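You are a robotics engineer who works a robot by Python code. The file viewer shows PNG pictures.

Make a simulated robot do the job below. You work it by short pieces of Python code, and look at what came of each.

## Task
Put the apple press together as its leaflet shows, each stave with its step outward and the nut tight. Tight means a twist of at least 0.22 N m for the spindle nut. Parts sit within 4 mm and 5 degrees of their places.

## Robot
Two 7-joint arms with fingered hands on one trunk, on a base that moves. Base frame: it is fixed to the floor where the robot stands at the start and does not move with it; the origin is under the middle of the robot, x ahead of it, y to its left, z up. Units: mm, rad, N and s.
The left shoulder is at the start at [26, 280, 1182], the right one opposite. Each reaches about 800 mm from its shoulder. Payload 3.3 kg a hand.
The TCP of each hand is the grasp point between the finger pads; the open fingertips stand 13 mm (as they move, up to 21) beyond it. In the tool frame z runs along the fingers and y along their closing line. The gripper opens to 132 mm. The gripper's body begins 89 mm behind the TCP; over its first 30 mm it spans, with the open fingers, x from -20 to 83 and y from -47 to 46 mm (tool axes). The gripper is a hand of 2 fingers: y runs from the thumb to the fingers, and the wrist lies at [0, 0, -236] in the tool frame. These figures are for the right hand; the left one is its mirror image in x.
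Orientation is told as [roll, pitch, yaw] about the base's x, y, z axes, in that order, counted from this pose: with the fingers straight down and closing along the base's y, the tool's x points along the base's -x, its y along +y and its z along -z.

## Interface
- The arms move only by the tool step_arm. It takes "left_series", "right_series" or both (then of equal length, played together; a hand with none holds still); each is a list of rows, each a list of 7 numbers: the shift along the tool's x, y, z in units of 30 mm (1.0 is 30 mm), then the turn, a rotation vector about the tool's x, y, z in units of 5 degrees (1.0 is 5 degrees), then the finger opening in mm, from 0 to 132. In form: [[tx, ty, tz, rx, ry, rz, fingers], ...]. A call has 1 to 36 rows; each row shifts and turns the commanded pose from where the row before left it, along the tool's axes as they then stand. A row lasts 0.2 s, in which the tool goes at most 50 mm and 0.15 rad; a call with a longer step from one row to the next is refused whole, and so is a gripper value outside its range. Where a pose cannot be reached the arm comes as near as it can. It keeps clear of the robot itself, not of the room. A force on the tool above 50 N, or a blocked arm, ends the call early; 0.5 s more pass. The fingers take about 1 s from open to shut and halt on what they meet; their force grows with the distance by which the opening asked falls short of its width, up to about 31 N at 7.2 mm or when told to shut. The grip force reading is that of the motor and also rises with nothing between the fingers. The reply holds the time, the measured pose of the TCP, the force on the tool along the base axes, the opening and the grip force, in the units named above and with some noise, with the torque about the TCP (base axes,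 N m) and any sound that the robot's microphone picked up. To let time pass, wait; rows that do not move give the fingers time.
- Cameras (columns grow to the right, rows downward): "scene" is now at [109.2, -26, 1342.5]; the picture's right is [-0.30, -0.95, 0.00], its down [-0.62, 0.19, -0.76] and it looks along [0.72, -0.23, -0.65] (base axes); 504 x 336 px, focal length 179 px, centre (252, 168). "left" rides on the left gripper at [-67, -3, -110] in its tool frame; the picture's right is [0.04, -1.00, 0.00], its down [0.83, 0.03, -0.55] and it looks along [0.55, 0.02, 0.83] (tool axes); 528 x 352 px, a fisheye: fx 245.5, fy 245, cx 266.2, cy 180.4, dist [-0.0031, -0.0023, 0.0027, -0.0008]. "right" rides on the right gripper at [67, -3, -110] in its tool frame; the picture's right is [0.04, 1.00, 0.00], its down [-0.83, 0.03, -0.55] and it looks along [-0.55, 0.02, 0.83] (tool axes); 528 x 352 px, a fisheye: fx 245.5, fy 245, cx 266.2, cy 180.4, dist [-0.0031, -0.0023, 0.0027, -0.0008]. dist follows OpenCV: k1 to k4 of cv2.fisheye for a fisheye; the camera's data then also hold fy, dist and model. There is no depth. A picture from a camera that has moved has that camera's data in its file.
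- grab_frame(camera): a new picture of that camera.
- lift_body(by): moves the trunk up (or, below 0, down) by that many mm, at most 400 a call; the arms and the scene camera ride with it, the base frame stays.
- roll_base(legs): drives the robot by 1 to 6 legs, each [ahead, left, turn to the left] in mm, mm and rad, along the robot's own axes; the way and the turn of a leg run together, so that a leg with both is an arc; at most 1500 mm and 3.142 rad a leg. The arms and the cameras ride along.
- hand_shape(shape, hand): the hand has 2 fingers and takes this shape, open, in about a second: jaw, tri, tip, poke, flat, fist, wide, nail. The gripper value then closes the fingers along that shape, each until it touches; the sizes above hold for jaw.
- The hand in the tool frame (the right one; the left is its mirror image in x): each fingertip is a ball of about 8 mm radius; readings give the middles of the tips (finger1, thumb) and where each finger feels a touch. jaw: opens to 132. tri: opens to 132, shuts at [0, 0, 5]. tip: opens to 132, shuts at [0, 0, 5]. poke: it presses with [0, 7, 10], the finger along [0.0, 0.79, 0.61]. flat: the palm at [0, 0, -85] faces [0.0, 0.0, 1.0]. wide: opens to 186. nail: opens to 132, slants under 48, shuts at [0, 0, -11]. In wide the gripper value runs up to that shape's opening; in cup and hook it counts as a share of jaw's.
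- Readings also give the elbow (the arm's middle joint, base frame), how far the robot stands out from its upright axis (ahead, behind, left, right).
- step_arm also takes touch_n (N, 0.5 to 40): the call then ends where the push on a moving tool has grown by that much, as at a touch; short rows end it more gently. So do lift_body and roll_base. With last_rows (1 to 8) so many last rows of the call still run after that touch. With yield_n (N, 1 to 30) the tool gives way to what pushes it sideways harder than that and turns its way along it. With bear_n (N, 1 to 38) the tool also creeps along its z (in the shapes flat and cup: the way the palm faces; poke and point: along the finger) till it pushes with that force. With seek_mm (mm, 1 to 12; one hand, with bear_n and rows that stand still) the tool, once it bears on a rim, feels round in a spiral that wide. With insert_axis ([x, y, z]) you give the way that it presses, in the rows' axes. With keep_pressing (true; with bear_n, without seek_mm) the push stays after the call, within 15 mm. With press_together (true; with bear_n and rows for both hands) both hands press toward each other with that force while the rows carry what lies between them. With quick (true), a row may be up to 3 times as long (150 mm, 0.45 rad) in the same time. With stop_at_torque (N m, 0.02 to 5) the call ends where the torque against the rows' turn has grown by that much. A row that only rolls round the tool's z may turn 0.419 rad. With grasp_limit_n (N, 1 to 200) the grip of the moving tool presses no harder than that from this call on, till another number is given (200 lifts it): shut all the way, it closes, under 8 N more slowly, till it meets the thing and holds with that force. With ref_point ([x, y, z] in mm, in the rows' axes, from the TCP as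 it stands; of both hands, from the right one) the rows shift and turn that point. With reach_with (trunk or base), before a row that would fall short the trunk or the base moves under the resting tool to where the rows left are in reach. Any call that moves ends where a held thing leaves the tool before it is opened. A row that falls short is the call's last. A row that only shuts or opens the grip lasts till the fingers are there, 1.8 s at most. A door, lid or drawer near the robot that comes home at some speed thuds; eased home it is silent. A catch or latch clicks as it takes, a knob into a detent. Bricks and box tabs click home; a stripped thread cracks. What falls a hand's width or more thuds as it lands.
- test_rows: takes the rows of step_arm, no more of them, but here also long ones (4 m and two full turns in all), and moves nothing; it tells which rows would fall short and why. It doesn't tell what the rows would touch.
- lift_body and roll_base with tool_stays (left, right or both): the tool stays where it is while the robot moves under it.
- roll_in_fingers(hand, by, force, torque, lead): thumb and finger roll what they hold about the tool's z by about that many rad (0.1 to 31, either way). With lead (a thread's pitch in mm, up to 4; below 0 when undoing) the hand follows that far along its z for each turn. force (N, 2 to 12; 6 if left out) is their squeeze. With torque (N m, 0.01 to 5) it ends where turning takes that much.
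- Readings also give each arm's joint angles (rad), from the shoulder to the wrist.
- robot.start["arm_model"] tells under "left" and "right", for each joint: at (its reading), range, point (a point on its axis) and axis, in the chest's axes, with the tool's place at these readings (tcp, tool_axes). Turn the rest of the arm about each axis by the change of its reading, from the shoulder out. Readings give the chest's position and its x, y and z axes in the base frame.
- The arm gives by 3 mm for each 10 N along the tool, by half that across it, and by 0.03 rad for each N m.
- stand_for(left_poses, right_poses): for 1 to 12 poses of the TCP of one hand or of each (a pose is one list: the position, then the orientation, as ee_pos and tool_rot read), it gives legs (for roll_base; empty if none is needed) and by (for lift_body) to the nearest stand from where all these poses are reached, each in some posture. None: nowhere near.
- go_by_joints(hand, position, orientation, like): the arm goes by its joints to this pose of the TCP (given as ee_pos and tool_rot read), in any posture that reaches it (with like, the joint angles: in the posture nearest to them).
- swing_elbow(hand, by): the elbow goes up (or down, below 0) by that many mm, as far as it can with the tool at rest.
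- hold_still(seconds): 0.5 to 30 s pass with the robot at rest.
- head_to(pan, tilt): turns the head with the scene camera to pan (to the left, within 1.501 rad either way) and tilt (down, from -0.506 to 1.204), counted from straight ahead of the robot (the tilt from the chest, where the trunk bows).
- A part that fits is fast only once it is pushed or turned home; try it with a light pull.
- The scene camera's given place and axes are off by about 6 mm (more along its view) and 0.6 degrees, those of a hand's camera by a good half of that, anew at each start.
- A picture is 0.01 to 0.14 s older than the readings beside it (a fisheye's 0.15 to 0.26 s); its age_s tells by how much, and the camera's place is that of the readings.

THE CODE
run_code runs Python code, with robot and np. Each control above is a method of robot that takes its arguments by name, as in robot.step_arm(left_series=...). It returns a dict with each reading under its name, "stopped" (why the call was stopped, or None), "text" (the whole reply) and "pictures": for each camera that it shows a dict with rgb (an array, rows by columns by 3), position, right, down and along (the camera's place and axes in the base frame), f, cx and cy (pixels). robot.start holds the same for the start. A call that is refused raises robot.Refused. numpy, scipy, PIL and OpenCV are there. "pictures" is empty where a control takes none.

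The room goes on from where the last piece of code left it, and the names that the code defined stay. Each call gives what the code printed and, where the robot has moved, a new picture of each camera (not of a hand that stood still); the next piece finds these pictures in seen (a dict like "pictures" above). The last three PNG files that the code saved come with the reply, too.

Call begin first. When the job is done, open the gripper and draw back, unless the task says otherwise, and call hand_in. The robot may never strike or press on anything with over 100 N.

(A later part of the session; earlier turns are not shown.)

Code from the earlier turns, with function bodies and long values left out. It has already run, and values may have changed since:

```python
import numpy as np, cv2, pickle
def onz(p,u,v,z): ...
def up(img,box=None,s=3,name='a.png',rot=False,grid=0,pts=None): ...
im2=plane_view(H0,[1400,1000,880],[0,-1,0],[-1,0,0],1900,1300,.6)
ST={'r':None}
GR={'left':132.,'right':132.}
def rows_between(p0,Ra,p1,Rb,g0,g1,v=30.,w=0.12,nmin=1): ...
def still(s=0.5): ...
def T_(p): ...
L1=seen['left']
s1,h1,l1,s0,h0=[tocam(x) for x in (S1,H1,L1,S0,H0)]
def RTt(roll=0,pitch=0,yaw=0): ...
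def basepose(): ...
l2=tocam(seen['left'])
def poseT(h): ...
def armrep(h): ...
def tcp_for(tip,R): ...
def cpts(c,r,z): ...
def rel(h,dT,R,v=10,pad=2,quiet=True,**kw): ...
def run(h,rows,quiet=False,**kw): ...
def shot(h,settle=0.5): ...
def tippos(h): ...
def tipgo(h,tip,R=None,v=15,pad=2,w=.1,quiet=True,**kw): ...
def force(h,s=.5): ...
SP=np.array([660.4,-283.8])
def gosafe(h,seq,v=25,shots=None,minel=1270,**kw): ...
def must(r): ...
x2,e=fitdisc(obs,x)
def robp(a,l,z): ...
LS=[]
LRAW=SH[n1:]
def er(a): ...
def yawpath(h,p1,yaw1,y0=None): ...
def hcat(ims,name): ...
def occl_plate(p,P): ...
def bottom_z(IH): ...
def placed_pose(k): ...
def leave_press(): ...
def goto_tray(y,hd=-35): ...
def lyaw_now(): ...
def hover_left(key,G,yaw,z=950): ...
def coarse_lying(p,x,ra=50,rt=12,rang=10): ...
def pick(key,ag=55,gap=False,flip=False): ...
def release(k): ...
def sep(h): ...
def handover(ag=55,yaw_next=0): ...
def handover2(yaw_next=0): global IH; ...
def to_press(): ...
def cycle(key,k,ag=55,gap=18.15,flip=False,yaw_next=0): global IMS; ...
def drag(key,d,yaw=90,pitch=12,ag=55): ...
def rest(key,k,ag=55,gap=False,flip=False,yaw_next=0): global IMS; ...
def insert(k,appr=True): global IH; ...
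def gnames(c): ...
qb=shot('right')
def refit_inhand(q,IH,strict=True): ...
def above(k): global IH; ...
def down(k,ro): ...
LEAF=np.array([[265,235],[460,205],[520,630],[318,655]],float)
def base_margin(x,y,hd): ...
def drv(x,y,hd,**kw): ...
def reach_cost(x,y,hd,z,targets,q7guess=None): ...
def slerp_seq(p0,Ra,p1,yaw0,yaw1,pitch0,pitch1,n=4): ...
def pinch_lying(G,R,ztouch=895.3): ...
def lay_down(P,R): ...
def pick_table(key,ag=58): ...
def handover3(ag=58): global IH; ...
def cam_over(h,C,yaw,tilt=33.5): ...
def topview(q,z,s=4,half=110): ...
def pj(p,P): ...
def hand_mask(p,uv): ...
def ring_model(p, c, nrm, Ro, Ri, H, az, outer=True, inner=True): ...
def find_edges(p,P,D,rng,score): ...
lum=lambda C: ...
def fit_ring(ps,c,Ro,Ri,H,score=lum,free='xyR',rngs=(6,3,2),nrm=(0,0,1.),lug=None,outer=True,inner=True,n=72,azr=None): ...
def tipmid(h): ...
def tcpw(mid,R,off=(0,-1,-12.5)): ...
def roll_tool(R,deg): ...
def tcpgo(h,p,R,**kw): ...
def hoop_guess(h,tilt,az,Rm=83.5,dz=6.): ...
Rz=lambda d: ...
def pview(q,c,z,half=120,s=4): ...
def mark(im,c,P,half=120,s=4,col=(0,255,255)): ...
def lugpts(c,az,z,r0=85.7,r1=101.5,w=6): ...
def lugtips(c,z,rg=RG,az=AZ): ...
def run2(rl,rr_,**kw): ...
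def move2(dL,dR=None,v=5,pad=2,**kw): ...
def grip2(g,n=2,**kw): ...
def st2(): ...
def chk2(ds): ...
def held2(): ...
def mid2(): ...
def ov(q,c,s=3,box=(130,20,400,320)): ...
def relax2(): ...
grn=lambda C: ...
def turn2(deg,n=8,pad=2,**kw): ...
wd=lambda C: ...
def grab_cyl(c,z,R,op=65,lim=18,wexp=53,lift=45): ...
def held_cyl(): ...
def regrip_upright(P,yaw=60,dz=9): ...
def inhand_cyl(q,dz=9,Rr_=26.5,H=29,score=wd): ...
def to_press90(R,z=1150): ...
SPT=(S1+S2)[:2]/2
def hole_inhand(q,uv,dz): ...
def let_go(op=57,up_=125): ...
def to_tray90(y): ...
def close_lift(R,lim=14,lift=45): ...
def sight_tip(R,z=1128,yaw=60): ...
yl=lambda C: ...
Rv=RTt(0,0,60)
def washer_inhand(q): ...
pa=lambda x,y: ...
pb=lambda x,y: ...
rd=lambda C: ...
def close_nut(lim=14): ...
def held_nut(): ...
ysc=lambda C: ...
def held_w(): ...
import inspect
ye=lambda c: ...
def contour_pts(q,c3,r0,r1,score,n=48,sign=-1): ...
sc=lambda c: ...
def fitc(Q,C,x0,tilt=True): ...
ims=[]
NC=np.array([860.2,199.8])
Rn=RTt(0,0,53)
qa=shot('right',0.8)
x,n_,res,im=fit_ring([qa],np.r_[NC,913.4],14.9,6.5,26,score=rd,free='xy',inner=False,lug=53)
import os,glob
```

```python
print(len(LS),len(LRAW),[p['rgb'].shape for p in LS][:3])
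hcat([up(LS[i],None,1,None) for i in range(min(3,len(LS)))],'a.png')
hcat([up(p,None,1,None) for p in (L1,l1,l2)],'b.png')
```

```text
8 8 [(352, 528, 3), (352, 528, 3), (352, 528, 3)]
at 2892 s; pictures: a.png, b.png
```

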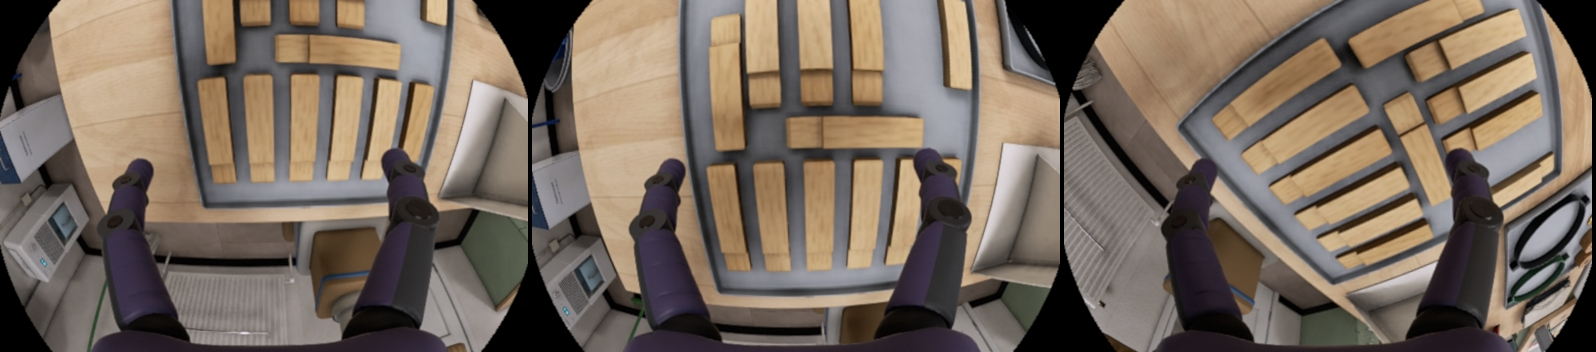

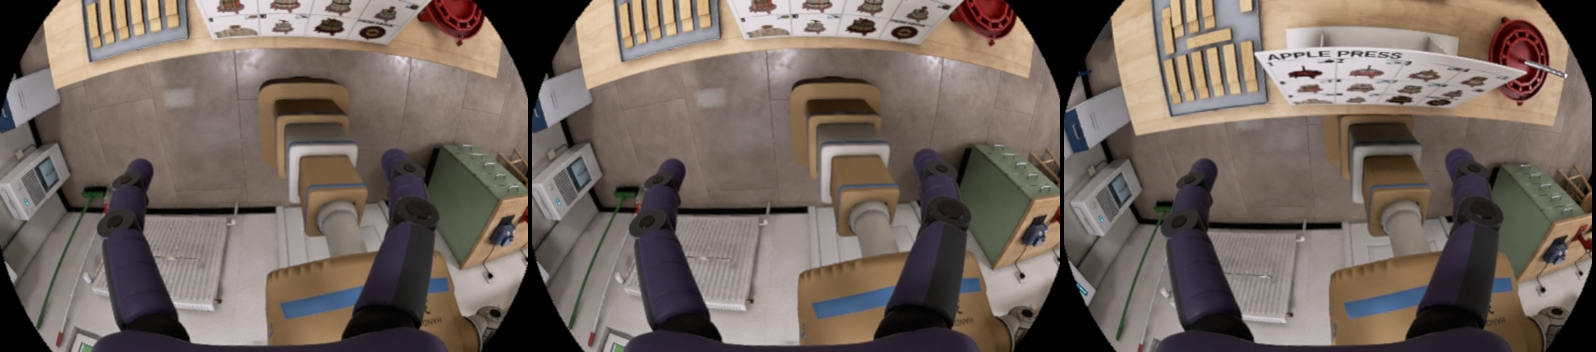

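```python
import cv2
names=[k for k,v in globals().items() if isinstance(v,dict) and 'rgb' in v]
items=[(k,globals()[k]) for k in names]+[(f'{k}{i}',p) for k in ['SH','CS','TS','ES','KS','RS'] for i,p in enumerate(globals()[k]) if isinstance(p,dict)]
# rank by how close & frontal the camera was to the leaflet's first place
c=np.array([575,115,1020.]); nrm=np.array([-.866,0,.5])
rk=[]
for k,p in items:
    pos=T_(p['position']); d=pos-c; al=T_(p['along'])
    rk.append((np.linalg.norm(d),k,(d@nrm)/np.linalg.norm(d),-(al@d)/np.linalg.norm(d)))
for r_ in sorted(rk):
    if r_[2]>.6 and r_[3]>.6: print(r_)
```

```text
(np.float64(25.88743237700305), 'SH373', np.float64(0.8848299083333065), np.float64(0.6520583703582522))
(np.float64(139.07981506640778), 'SH298', np.float64(0.7481099754406481), np.float64(0.8859459752286771))
(np.float64(141.5915892234726), 'SH314', np.float64(0.7523111536823965), np.float64(0.8851492672010141))
(np.float64(171.86416312788035), 'SH301', np.float64(0.8205425177301036), np.float64(0.8416253805641499))
(np.float64(173.5737437826655), 'SH317', np.float64(0.8232418468856257), np.float64(0.8432189508159965))
(np.float64(239.41861778883256), 'SH300', np.float64(0.6124430412070001), np.float64(0.992054654359823))
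(np.float64(239.42152103568515), 'SH302', np.float64(0.6125119728174235), np.float64(0.9920723591669873))
(np.float64(240.54278338129998), 'SH316', np.float64(0.6158737486181969), np.float64(0.9901045143641559))
(np.float64(240.54373796250752), 'SH318', np.float64(0.6158649989117535), np.float64(0.9900628510637357))
(np.float64(280.68081413350984), 'SH299', np.float64(0.6035125041628742), np.float64(0.9809814572485204))
(np.float64(280.9613459714646), 'SH315', np.float64(0.6072884163529844), np.float64(0.979260065187175))
(np.float64(383.2245622004599), 'h0', np.float64(0.8996509349632332), np.float64(0.99031385737329))
(np.float64(412.7109467419972), 'H0', np.float64(0.8427290473301081), np.float64(0.9588118172439093))
(np.float64(470.4939696631599), 'L1', np.float64(0.6239033496247757), np.float64(0.7184542277640138))
(np.float64(514.6931454243722), 'l1', np.float64(0.6726726101955524), np.float64(0.6383354698573646))
(np.float64(573.5921895849145), 's0', np.float64(0.9851351635269069), np.float64(0.9936428258257642))
(np.float64(575.4415457361343), 'S0', np.float64(0.9766299312357991), np.float64(0.9651679726414806))
(np.float64(593.3435430705418), 'h1', np.float64(0.7729686294151256), np.float64(0.9789394303361807))
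(np.float64(631.6939436971911), 'H1', np.float64(0.759814931009314), np.float64(0.9145936424281911))
(np.float64(722.4478034811374), 's1', np.float64(0.9423486237421101), np.float64(0.9988735166948228))
(np.float64(798.9664567078304), 'ps', np.float64(0.6335169875763681), np.float64(0.842925398842686))
(np.float64(848.1120637744966), 'pc', np.float64(0.9331735398046082), np.float64(0.8493319785378471))
(np.float64(861.9912629482068), 'l3', np.float64(0.9521309511744013), np.float64(0.6021001885942395))
(np.float64(876.5519189087124), 'sc1', np.float64(0.6258703706061117), np.float64(0.9050228987960491))
(np.float64(889.7555839890247), 'u1', np.float64(0.9018003590840811), np.float64(0.6366240406879379))
at 2892 s; pictures: none, as the robot has not moved
```

```python
up(h0,None,3,'a.png'); up(s0,(150,80,360,260),7,'b.png')
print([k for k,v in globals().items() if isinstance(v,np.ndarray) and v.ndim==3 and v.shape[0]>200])
```

```text
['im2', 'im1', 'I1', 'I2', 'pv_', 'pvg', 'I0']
at 2892 s; pictures: a.png, b.png
```

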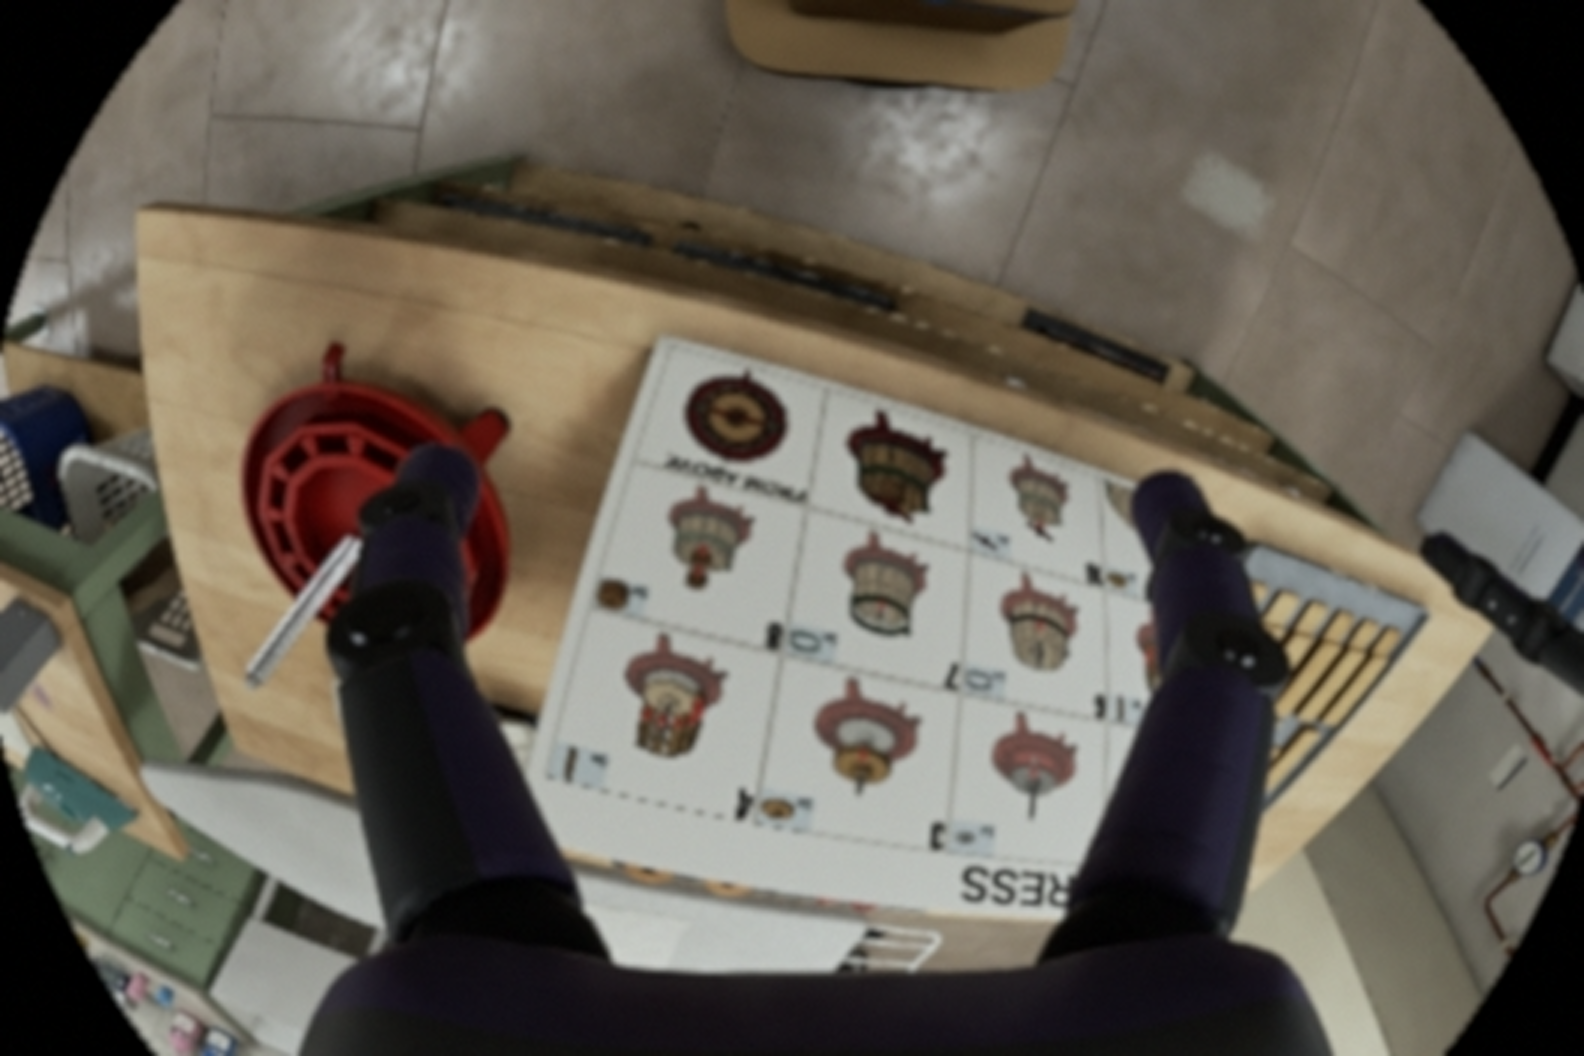

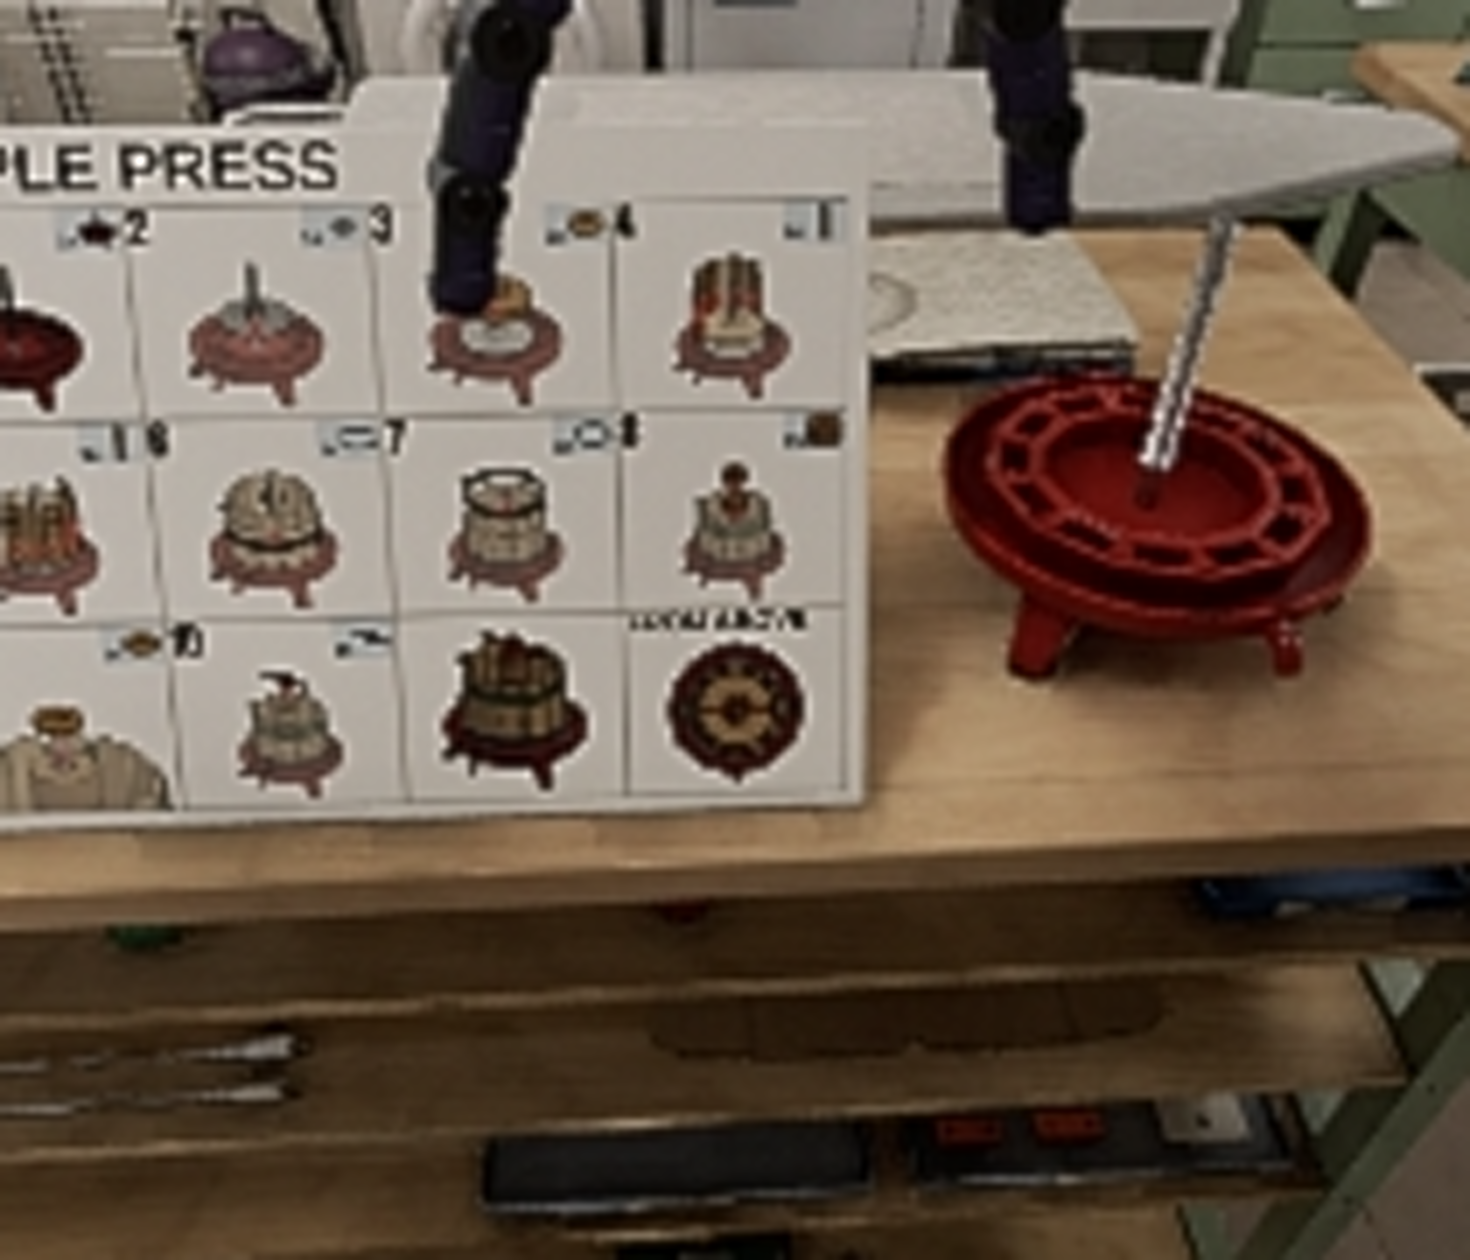

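```python
NC=x[:2].copy(); Rn=RTt(0,0,53)
must(tipgo('right',np.r_[NC,920],Rn,v=8,touch_n=3))
qb=shot('right',0.8)
x2,n_,res,im2_=fit_ring([qb],np.r_[NC,913.4],14.9,6.5,26,score=rd,free='xy',inner=False,lug=53); print(np.round(x2,2),n_,res, tippos('right')[0])
u,v=pj(qb,np.r_[NC,905])[0]; bx=(int(u)-90,max(0,int(v)-110),int(u)+90,max(0,int(v)-110)+200)
up(qb,bx,5,'a.png',pts=pj(qb,np.vstack([cpts(x2[:2],15,913.4),np.r_[x2[:2],903]+er(53)*49,np.r_[x2[:2],903]-er(53)*49])))
```

```text
[859.26 199.17 913.4   14.9    6.5   26.    -0.    -0.  ] [57] 0.48301476138856264 [859.63 199.86 919.7 ]
at 2894 s; pictures: scene, right, a.png
```

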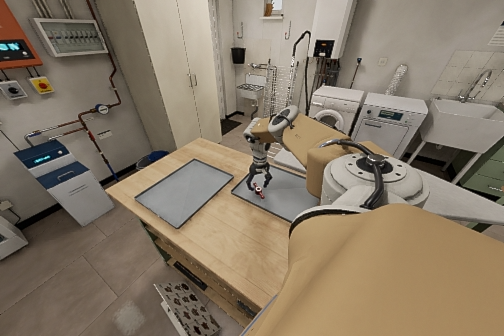

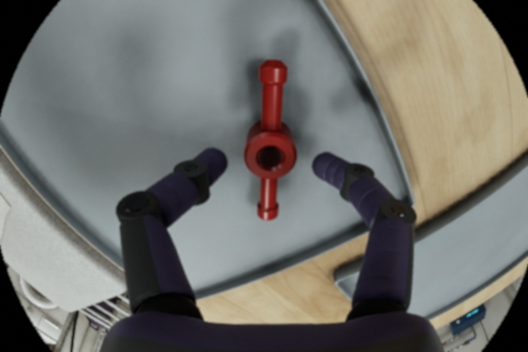

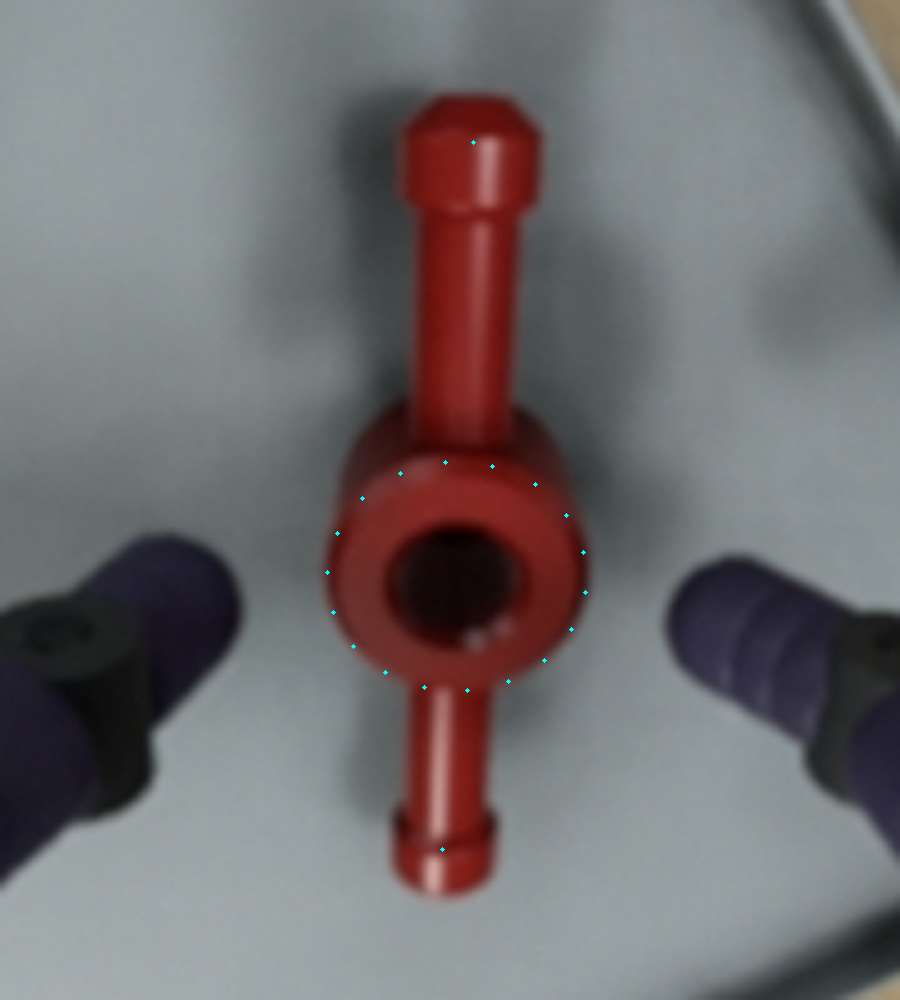

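```python
NC=(x[:2]+x2[:2])/2
must(tipgo('right',np.r_[NC,905],Rn,v=5,touch_n=3))
print(tippos('right')[0]); print('F0',still(1.0) if False else '')
close_nut(14)
qg0=shot('right',0.6)
r=must(rel('right',[0,0,25],Rn,v=5)); held_nut(); print(r['right_width'],r.get('right_touch'),force('right') if callable(force) else '')
qg1=shot('right',0.8)
hcat([up(q,(200,50,340,260),4,None) for q in (qg0,qg1)],'a.png')
```

```text
[859.1  199.45 905.  ]
F0 
29.6 5.6 [[-1.8, 14.9, 5.4], [-1.6, -17.4, 3.8]]
28.7 6.2 [[-2.3, 15.8, 4.8], [-2.5, -17.0, 4.1]]
27.4 [[-1.8, 15.7, 4.8], [-1.7, -16.4, 3.4]] [-0.14 -0.11 -1.66]
at 2904 s; pictures: scene, right, a.png
```

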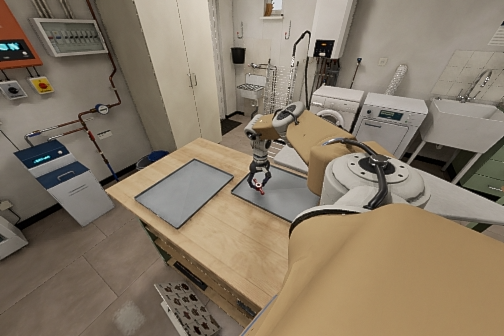

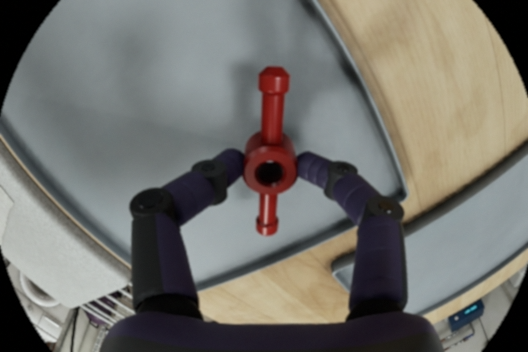

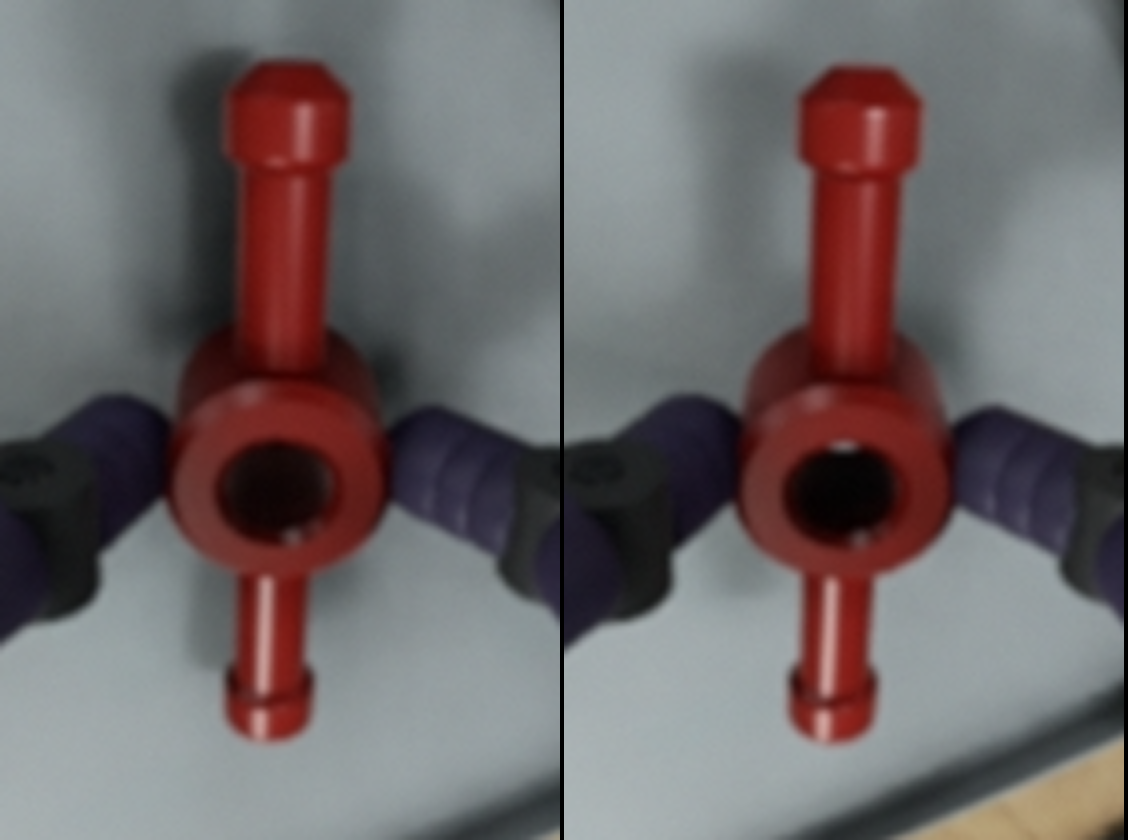

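```python
def nut_in_hand(q):
    tp,R=tippos('right'); pT,_=poseT('right')
    x,n_,res,im=fit_ring([q],tp+np.array([0,0,8.4]),14.9,6.5,26,score=rd,free='xy',inner=False,lug=np.degrees(np.arctan2(-R[1,0],-R[0,0])))
    return R.T@(x[:3]-pT),res,im
print(ST['r']['right_gripper_force'],GR)
o,res,im=nut_in_hand(qg1); print(o,res)
Rv=RTt(0,0,60)
gosafe('right',[(tcp_for(np.r_[tippos('right')[0][:2],1020],Rn),Rn)],v=15); held_nut()
gosafe('right',[(tcp_for(robp(370,-530,1160),Rv),Rv)],v=15); held_nut()
print(tippos('right')[0],ST['r']['right_gripper_force'],ST['r']['right_width'])
qg2=shot('right',0.8); up(qg2,(200,50,340,260),4,'a.png')
```

```text
13.8 {'left': 25.0, 'right': 15.0}
[-0.8  -0.29 -3.8 ] 1.0462227353339217
right t 2906.4 pos [ 859.89  198.54 1026.4 ] rpy [-0.2  0.  53. ] F [-0.9  0.3 -1.7] M [-0.    0.01 -0.03] w 27.2 gf 14.4 STOP: None
   q [ 1.76  1.09 -2.14  0.88 -1.3   0.32  0.45] elbow [ 755.   20. 1373.] chest z 1357.6
right t 2909.3 pos [ 757.45  212.81 1164.7 ] rpy [-0.1  0.1 60.2] F [-0.1  0.5 -1.6] M [ 0.01  0.   -0.01] w 26.8 gf 14.0 STOP: None
   q [ 2.38  0.98 -2.45  1.4  -1.49  0.43  0.76] elbow [ 737.    0. 1472.] chest z 1358.3
[ 757.51  212.84 1160.06] 14.0 26.8
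at 2910 s; pictures: scene, right, a.png
```

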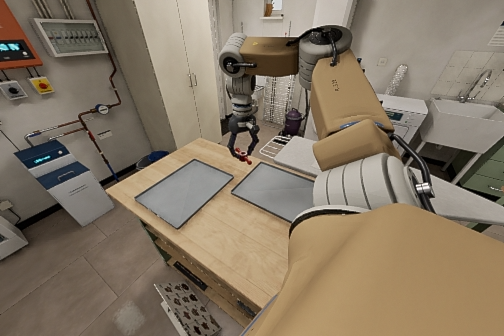

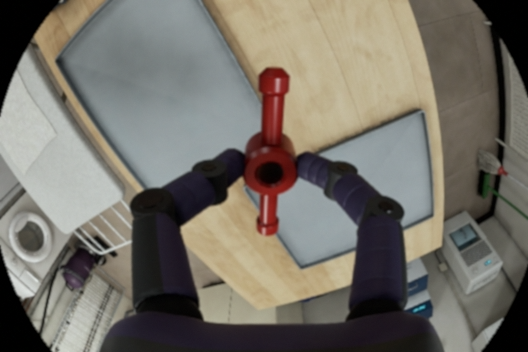

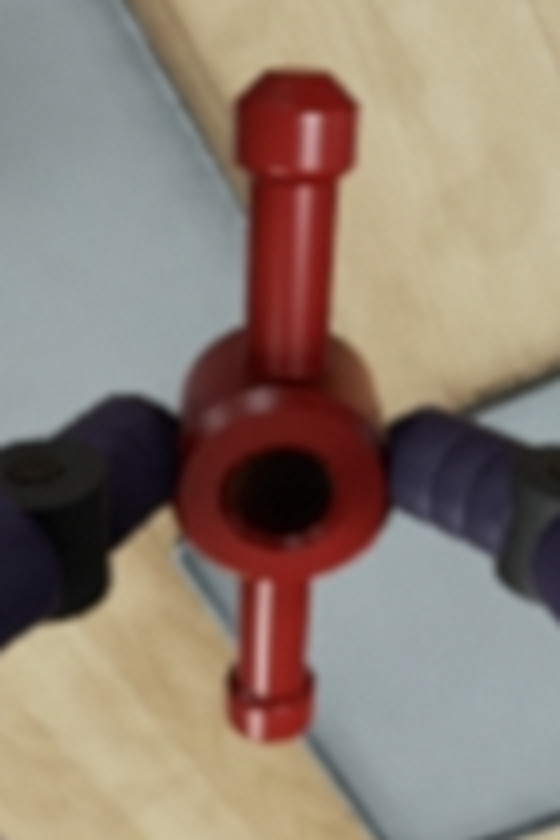

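```python
drv(140,-520,90); held_nut(); drv(130,-640,90); held_nut(); robot.head_to(pan=-0.9,tilt=0.6)
print(tippos('right')[0]); armrep('right')
IMS=[]
q,bx=sight_tip(Rv,1135,60); held_nut()
up(q,(180,20,360,260),4,'b.png')
hcat(IMS,'a.png'); print(bx)
```

```text
base [ 139.4 -517.3   89.8] STOP None
base [ 135.7 -639.2   89.8] STOP None
[ 662.16 -271.47 1159.9 ]
   q [ 2.38  0.98 -2.45  1.4  -1.48  0.43  0.76] elbow [ 646. -480. 1472.] chest z 1358.7
(245, 55, 295, 105)
at 2919 s; pictures: scene, right, left, b.png, a.png
```

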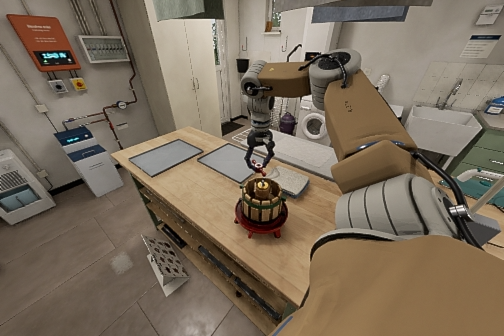

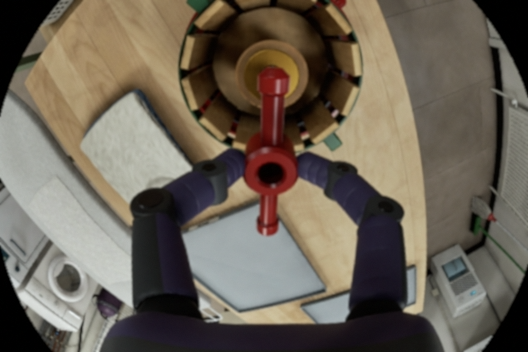

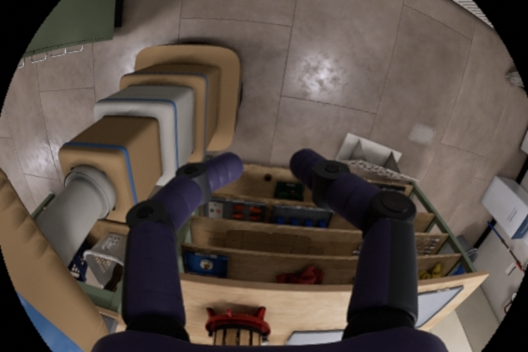

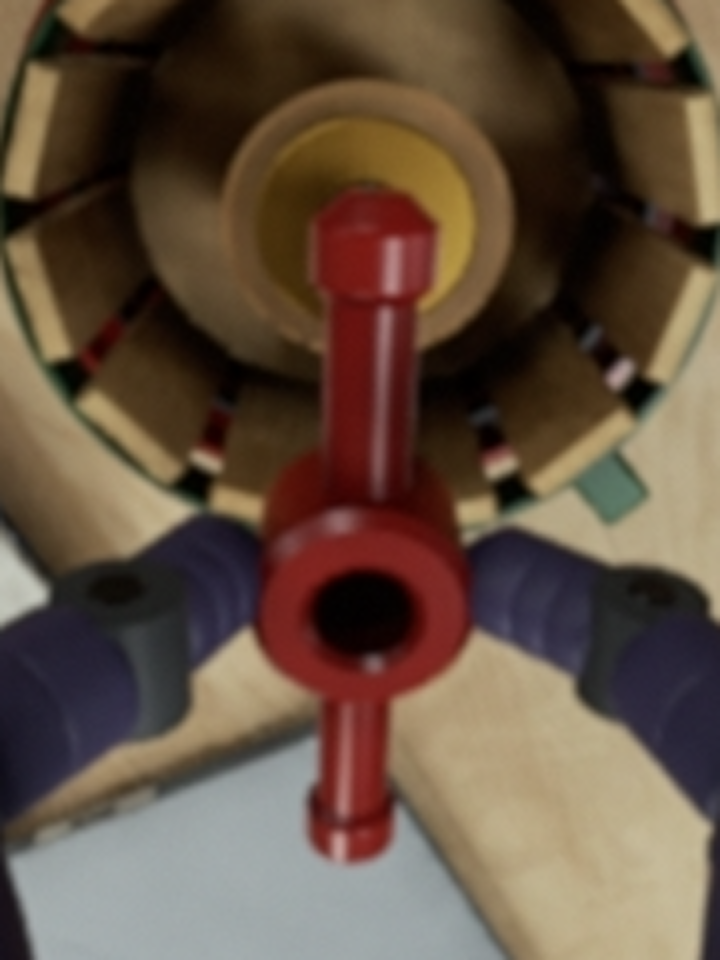

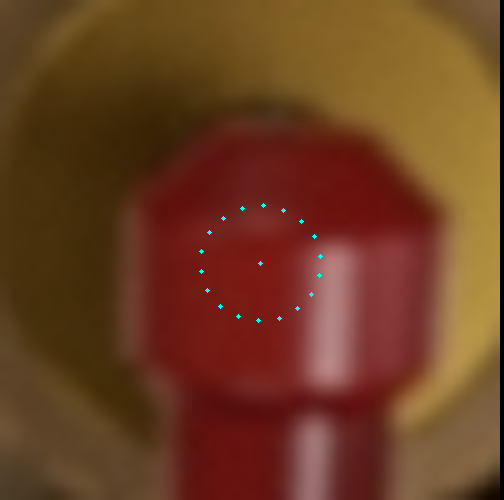

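```python
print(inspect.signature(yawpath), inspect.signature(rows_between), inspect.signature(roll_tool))
def spin(deg,per=15,lead=0,op=None,pad=2,**kw):
    # deg>0: clockwise seen from above (yaw decreasing); lead: mm down per turn
    n=int(np.ceil(abs(deg)/per)); d=deg/n; g=float(GR['right'] if op is None else op)
    rows=[[0,0,lead*d/360/30,0,0,d/5,g]]*n+[[0,0,0,0,0,0,g]]*pad
    return run('right',rows,quiet=True,**kw)
def yawR():
    R=poseT('right')[1]; return np.degrees(np.arctan2(-R[1,0],-R[0,0]))
must(tipgo('right',np.r_[SP,1145],Rv,v=10,touch_n=3))
print(robot.test_rows(right_series=[[0,0,0,0,0,-3,15.]]*12)['text'])
must(spin(-180,per=12)); held_nut(); armrep('right'); print(yawR(),tippos('right')[0])
Rs=RTt(0,0,240); IMS=[]; QS=[]
for s in (1,-1):
    must(tipgo('right',np.r_[SP,1132]+er(240)*25+er(330)*22*s,Rs,v=8,touch_n=2.5)); q=shot('right',1); QS.append(q)
    u,v=pj(q,np.r_[SPT,1098.3])[0]; bx=(int(u)-25,int(v)-25,int(u)+25,int(v)+25); print(bx)
    IMS.append(up(q,bx,12,None,pts=pj(q,np.vstack([np.r_[SPT,1098.3],cpts(SPT,3.8,1098.3)]))))
hcat(IMS,'a.png'); held_nut(); armrep('right')
```

```text
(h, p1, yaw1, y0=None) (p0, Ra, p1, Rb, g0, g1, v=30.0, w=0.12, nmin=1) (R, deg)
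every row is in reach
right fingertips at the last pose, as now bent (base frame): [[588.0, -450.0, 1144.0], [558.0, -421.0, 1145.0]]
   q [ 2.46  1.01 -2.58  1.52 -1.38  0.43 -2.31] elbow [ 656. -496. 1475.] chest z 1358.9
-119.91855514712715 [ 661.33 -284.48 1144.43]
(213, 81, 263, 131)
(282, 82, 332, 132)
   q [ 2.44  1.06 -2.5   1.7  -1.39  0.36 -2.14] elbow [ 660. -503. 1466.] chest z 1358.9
at 2931 s; pictures: scene, right, a.png
```

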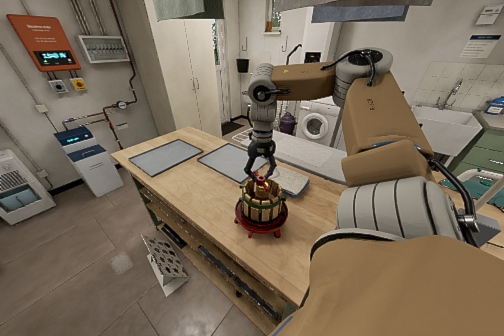

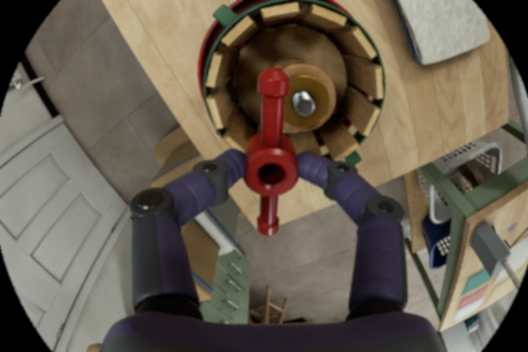

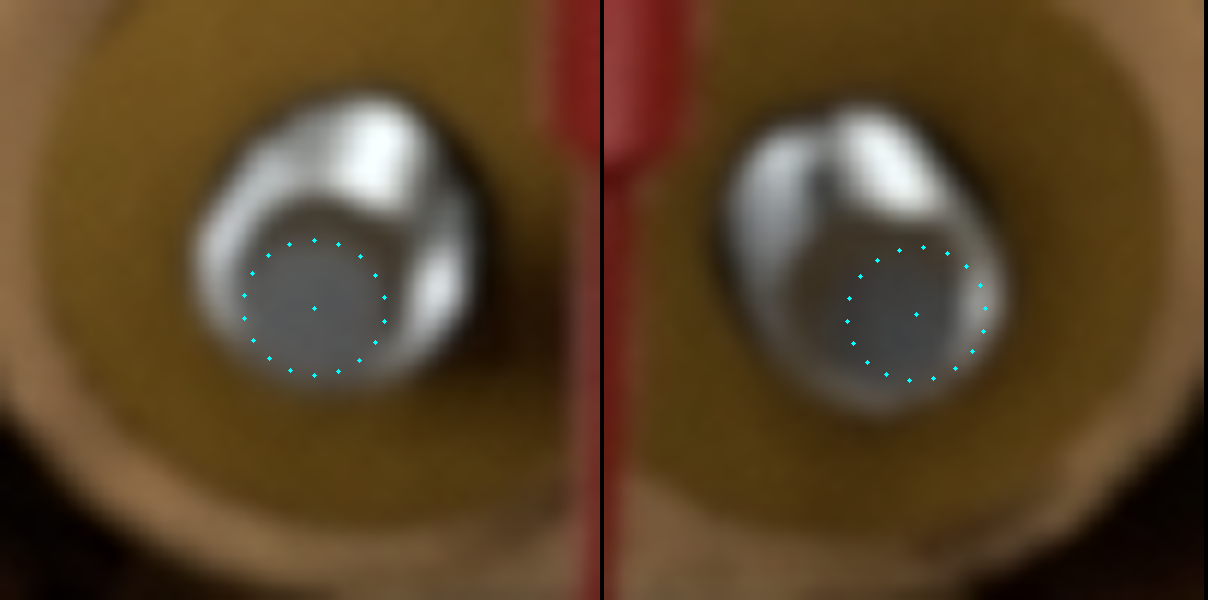

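```python
def px(bx,x,y,s): return bx[0]+(x+.5)/s-.5, bx[1]+(y+.5)/s-.5
a_=onz(QS[0],*px((213,81),316,316,12),1098.3); b_=onz(QS[1],*px((282,82),291,321,12),1098.3); print(a_,b_)
SPT2=(a_+b_)[:2]/2
o,res,im=nut_in_hand(QS[1]); print(o,res); hcat(im,'b.png')
tg=np.r_[SPT2,0]-Rs@np.r_[o[:2],0]; print(tg)
must(tipgo('right',np.r_[tg[:2],1128],Rs,v=6,touch_n=2.5))
for i in range(2):
    e=tg[:2]-tippos('right')[0][:2]; print('err',e)
    if np.linalg.norm(e)>.5: must(rel('right',np.r_[e,0],Rs,v=3,pad=3))
print(tippos('right')[0]); q=shot('right',0.7); up(q,(200,50,340,260),4,'a.png')
```

```text
[ 660.56 -285.99 1098.3 ] [ 659.49 -285.37 1098.3 ]
[-0.73  0.02 -3.8 ] 0.33753579906398323
[ 660.37 -285.04    0.  ]
err [0.05 0.05]
err [0.05 0.05]
[ 660.32 -285.08 1128.23]
at 2934 s; pictures: scene, right, b.png, a.png
```

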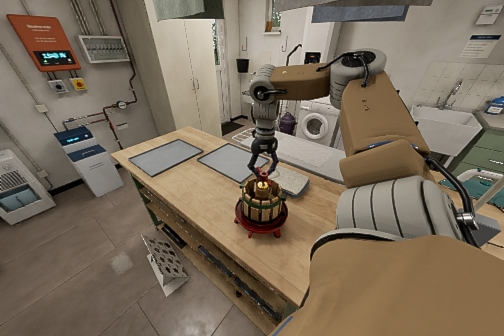

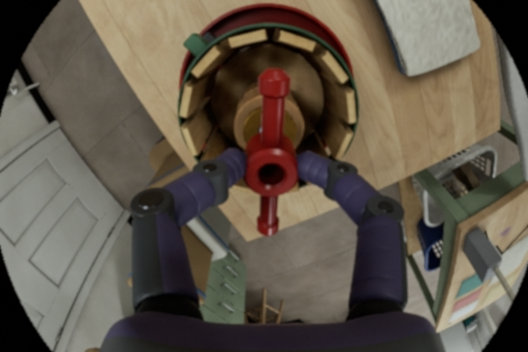

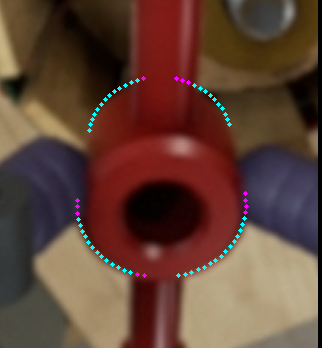

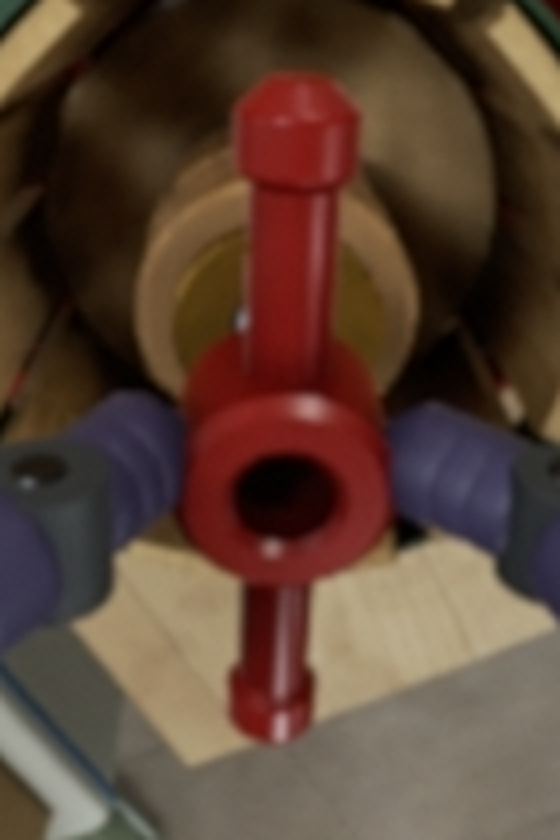

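```python
print(ST['r']['right_touch'],ST['r']['right_width'],ST['r']['right_gripper_force'])
for qq in (qg0,qg1,qg2,QS[1],q):
    # hub bore centre by darkness, in tool axes at the hub top's height
    im=qq['rgb'].astype(float); sub=im[155:192,250:290]; dark=np.clip(55-sub[...,0],0,None); yy,xx=np.mgrid[155:192,250:290]
    print(round((dark*xx).sum()/dark.sum(),1),round((dark*yy).sum()/dark.sum(),1),end=' | ')
o,res,im=nut_in_hand(q); print(o,res)
tg=np.r_[SPT2,0]-Rs@np.r_[o[:2],0]; print(tg)
r=tipgo('right',np.r_[tg[:2],1105],Rs,v=2.5,touch_n=2.0); print(r['stopped'],tippos('right')[0],force('right'),r['right_touch'])
q=shot('right',0.7); up(q,(200,50,340,260),4,'a.png')
```

```text
[[-2.5, 16.5, 5.5], [-1.8, -14.6, 3.9]] 27.1 13.8
268.0 172.1 | 269.1 172.7 | 270.3 172.6 | 269.7 172.6 | 269.8 172.8 | [-1.46  0.28 -3.8 ] 0.4615314478630731
[ 660.51 -284.27    0.  ]
right t 2935.7 pos [ 661.01 -282.97 1123.4 ] rpy [   0.5    0.3 -119.9] F [ 2.3  3.1 -1.3] M [ 0.   -0.02 -0.01] w 27.1 gf 14.3 STOP: stopped in row 7 (right hand): the force on the tool changed by as much as was asked; the commanded pose now lies on the row's line, as far along as the tool got
stopped in row 7 (right hand): the force on the tool changed by as much as was asked; the commanded pose now lies on the row's line, as far along as the tool got [ 661.05 -282.96 1118.8 ] [-0.03  0.76 -1.89] [[-2.2, 16.3, 4.9], [-2.3, -15.0, 3.8]]
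at 2937 s; pictures: scene, right, a.png
```

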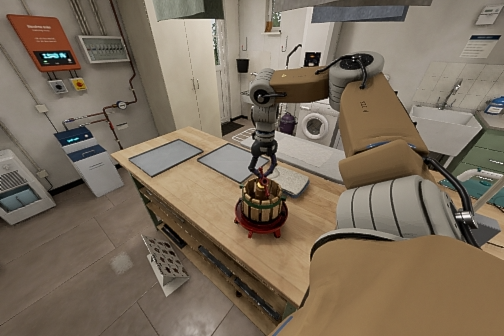

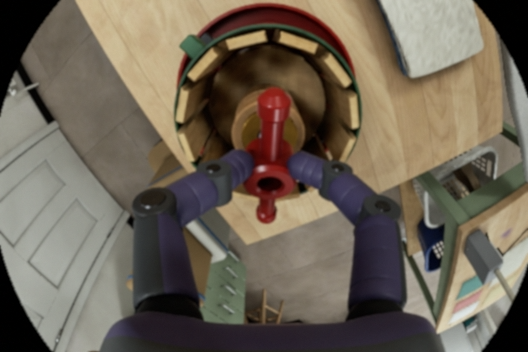

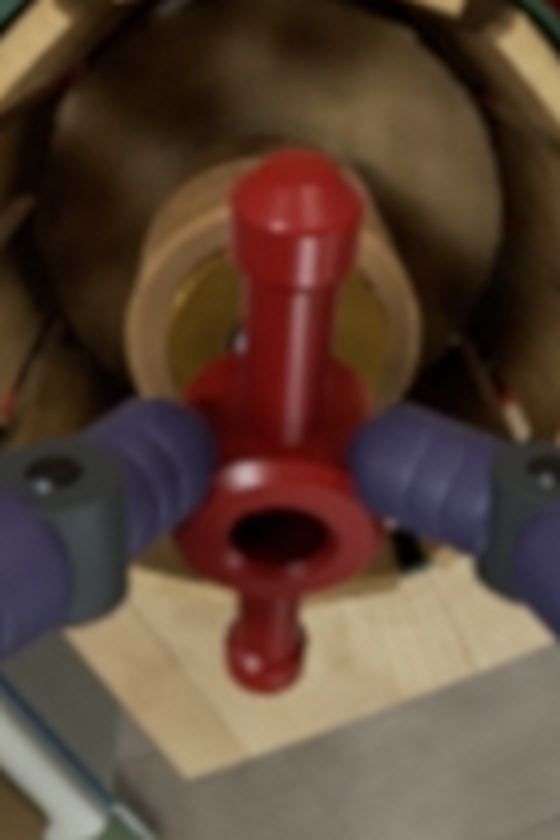

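```python
print(ST['r']['text'])
print(seen['right'].get('age_s'))
up(seen['right'],(180,50,360,260),5,'a.png'); up(seen['scene'],(225,140,305,220),10,'b.png')
```

```text
taken
0.185
at 2937 s; pictures: a.png, b.png
```

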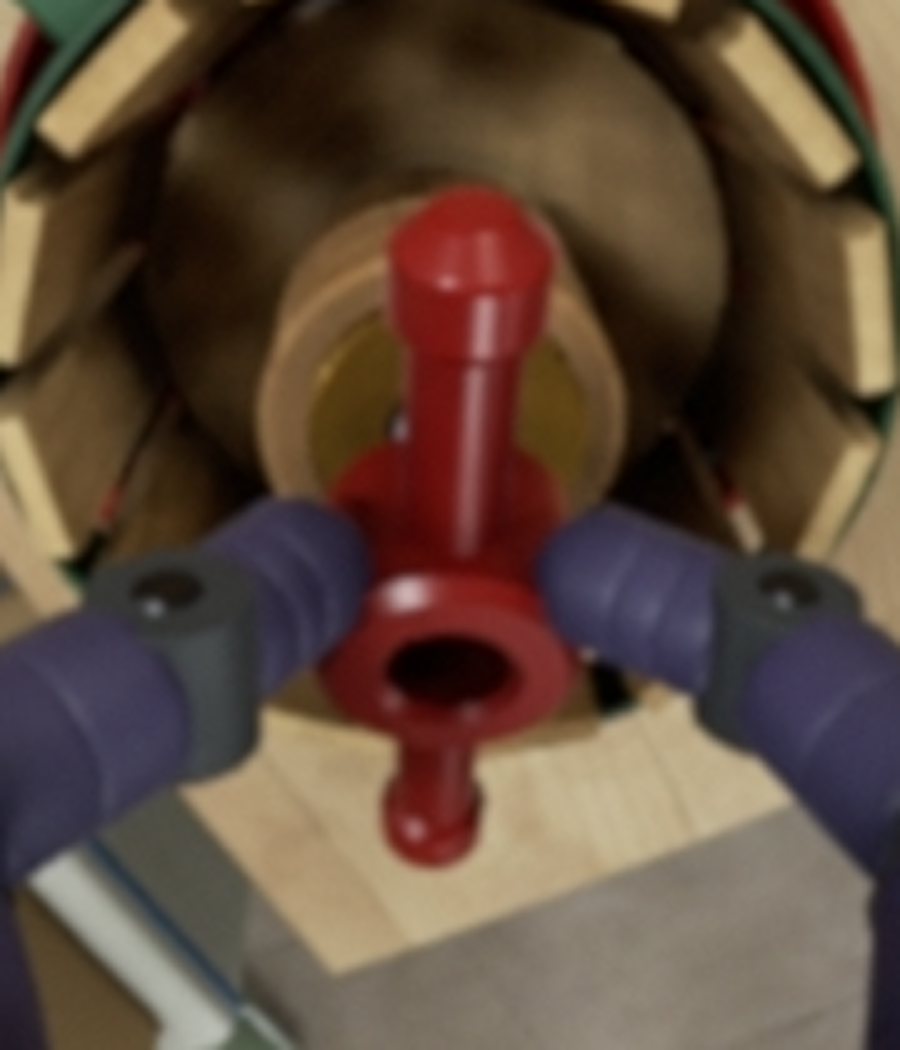

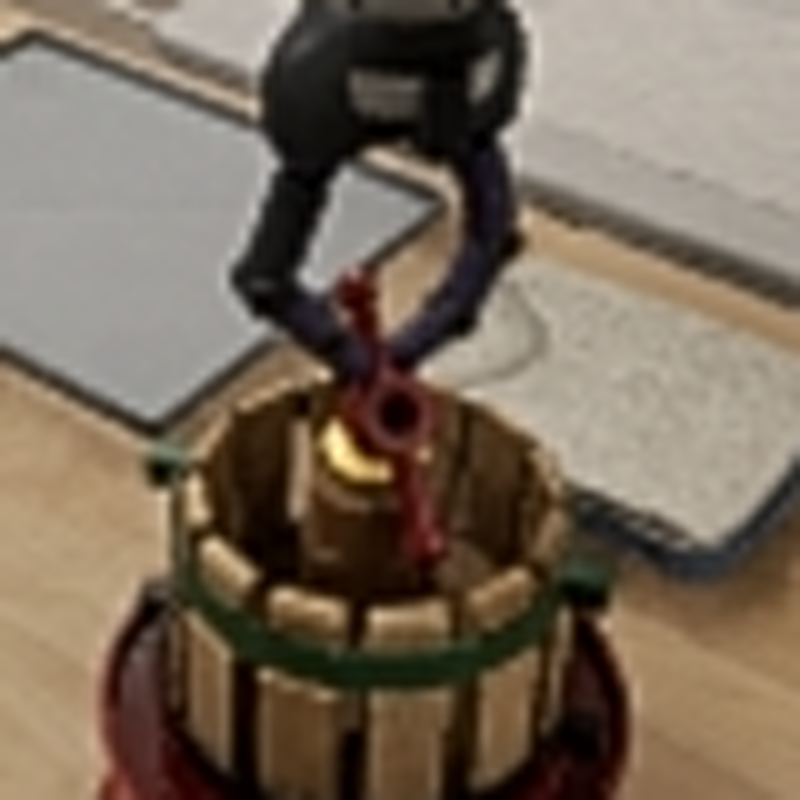

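```python
r1=robot.grab_frame(camera='right'); r2=robot.grab_frame(camera='scene')
q=r1['pictures']['right']; qs=r2['pictures']['scene']
r=robot.hold_still(seconds=0.5); print(r['text'])
up(q,(150,0,400,260),4,'a.png'); up(qs,(225,140,305,240),10,'b.png')
```

```text
time_s: 2937.4
left_ee_pos: [-169.1, -255.4, 1159.4]
left_tool_rot: [-0.004, -0.003, 3.072]
left_contact_force: [-0.5, 0.1, -0.1]
left_mean force: [-0.2, 0.18, 0.28]
left_moment: [0.02, 0.02, 0.01]
left_width: 25.1
left_gripper_force: 0.1
left_shape: jaw
left_fingertips: [[1.1, 20.4, 4.0], [0.3, -21.1, 3.7]]
left_joint angles: [2.059, 0.595, -1.787, 2.016, -1.457, 0.38, 0.005]
left_elbow: [-372.2, -307.6, 1474.8]
right_ee_pos: [572.0, -434.7, 1124.3]
right_tool_rot: [0.006, 0.003, -2.337]
right_contact_force: [-0.8, -0.6, 3.9]
right_mean force: [-0.07, -0.11, 2.3]
right_moment: [0.01, 0.0, 0.01]
right_width: 15.1
right_gripper_force: 6.8
right_shape: jaw
right_fingertips: [[-0.2, 9.7, 3.4], [-0.3, -11.9, 2.7]]
right_touch: [[0.7, 4.6, 5.0], [2.2, -6.5, 4.1]]
right_joint angles: [2.379, 1.049, -2.534, 1.539, -1.354, 0.367, -2.278]
right_elbow: [521.7, -635.0, 1456.2]
trunk travel left (down, up): [-640.0, 121.0]
robot x, y, heading: [-22.1, -653.0, 1.324]
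stands out: [443.0, 298.0, 483.0, 595.0]
chest position: [-22.1, -648.6, 1358.6]
chest axes: [[0.2446, 0.9696, -0.0055], [-0.9696, 0.2446, 0.0008], [0.0021, 0.0052, 1.0]]
head pan, tilt: [-0.902, 0.6]
stops so far: 1
at 2937 s; pictures: scene, right, a.png, b.png
```

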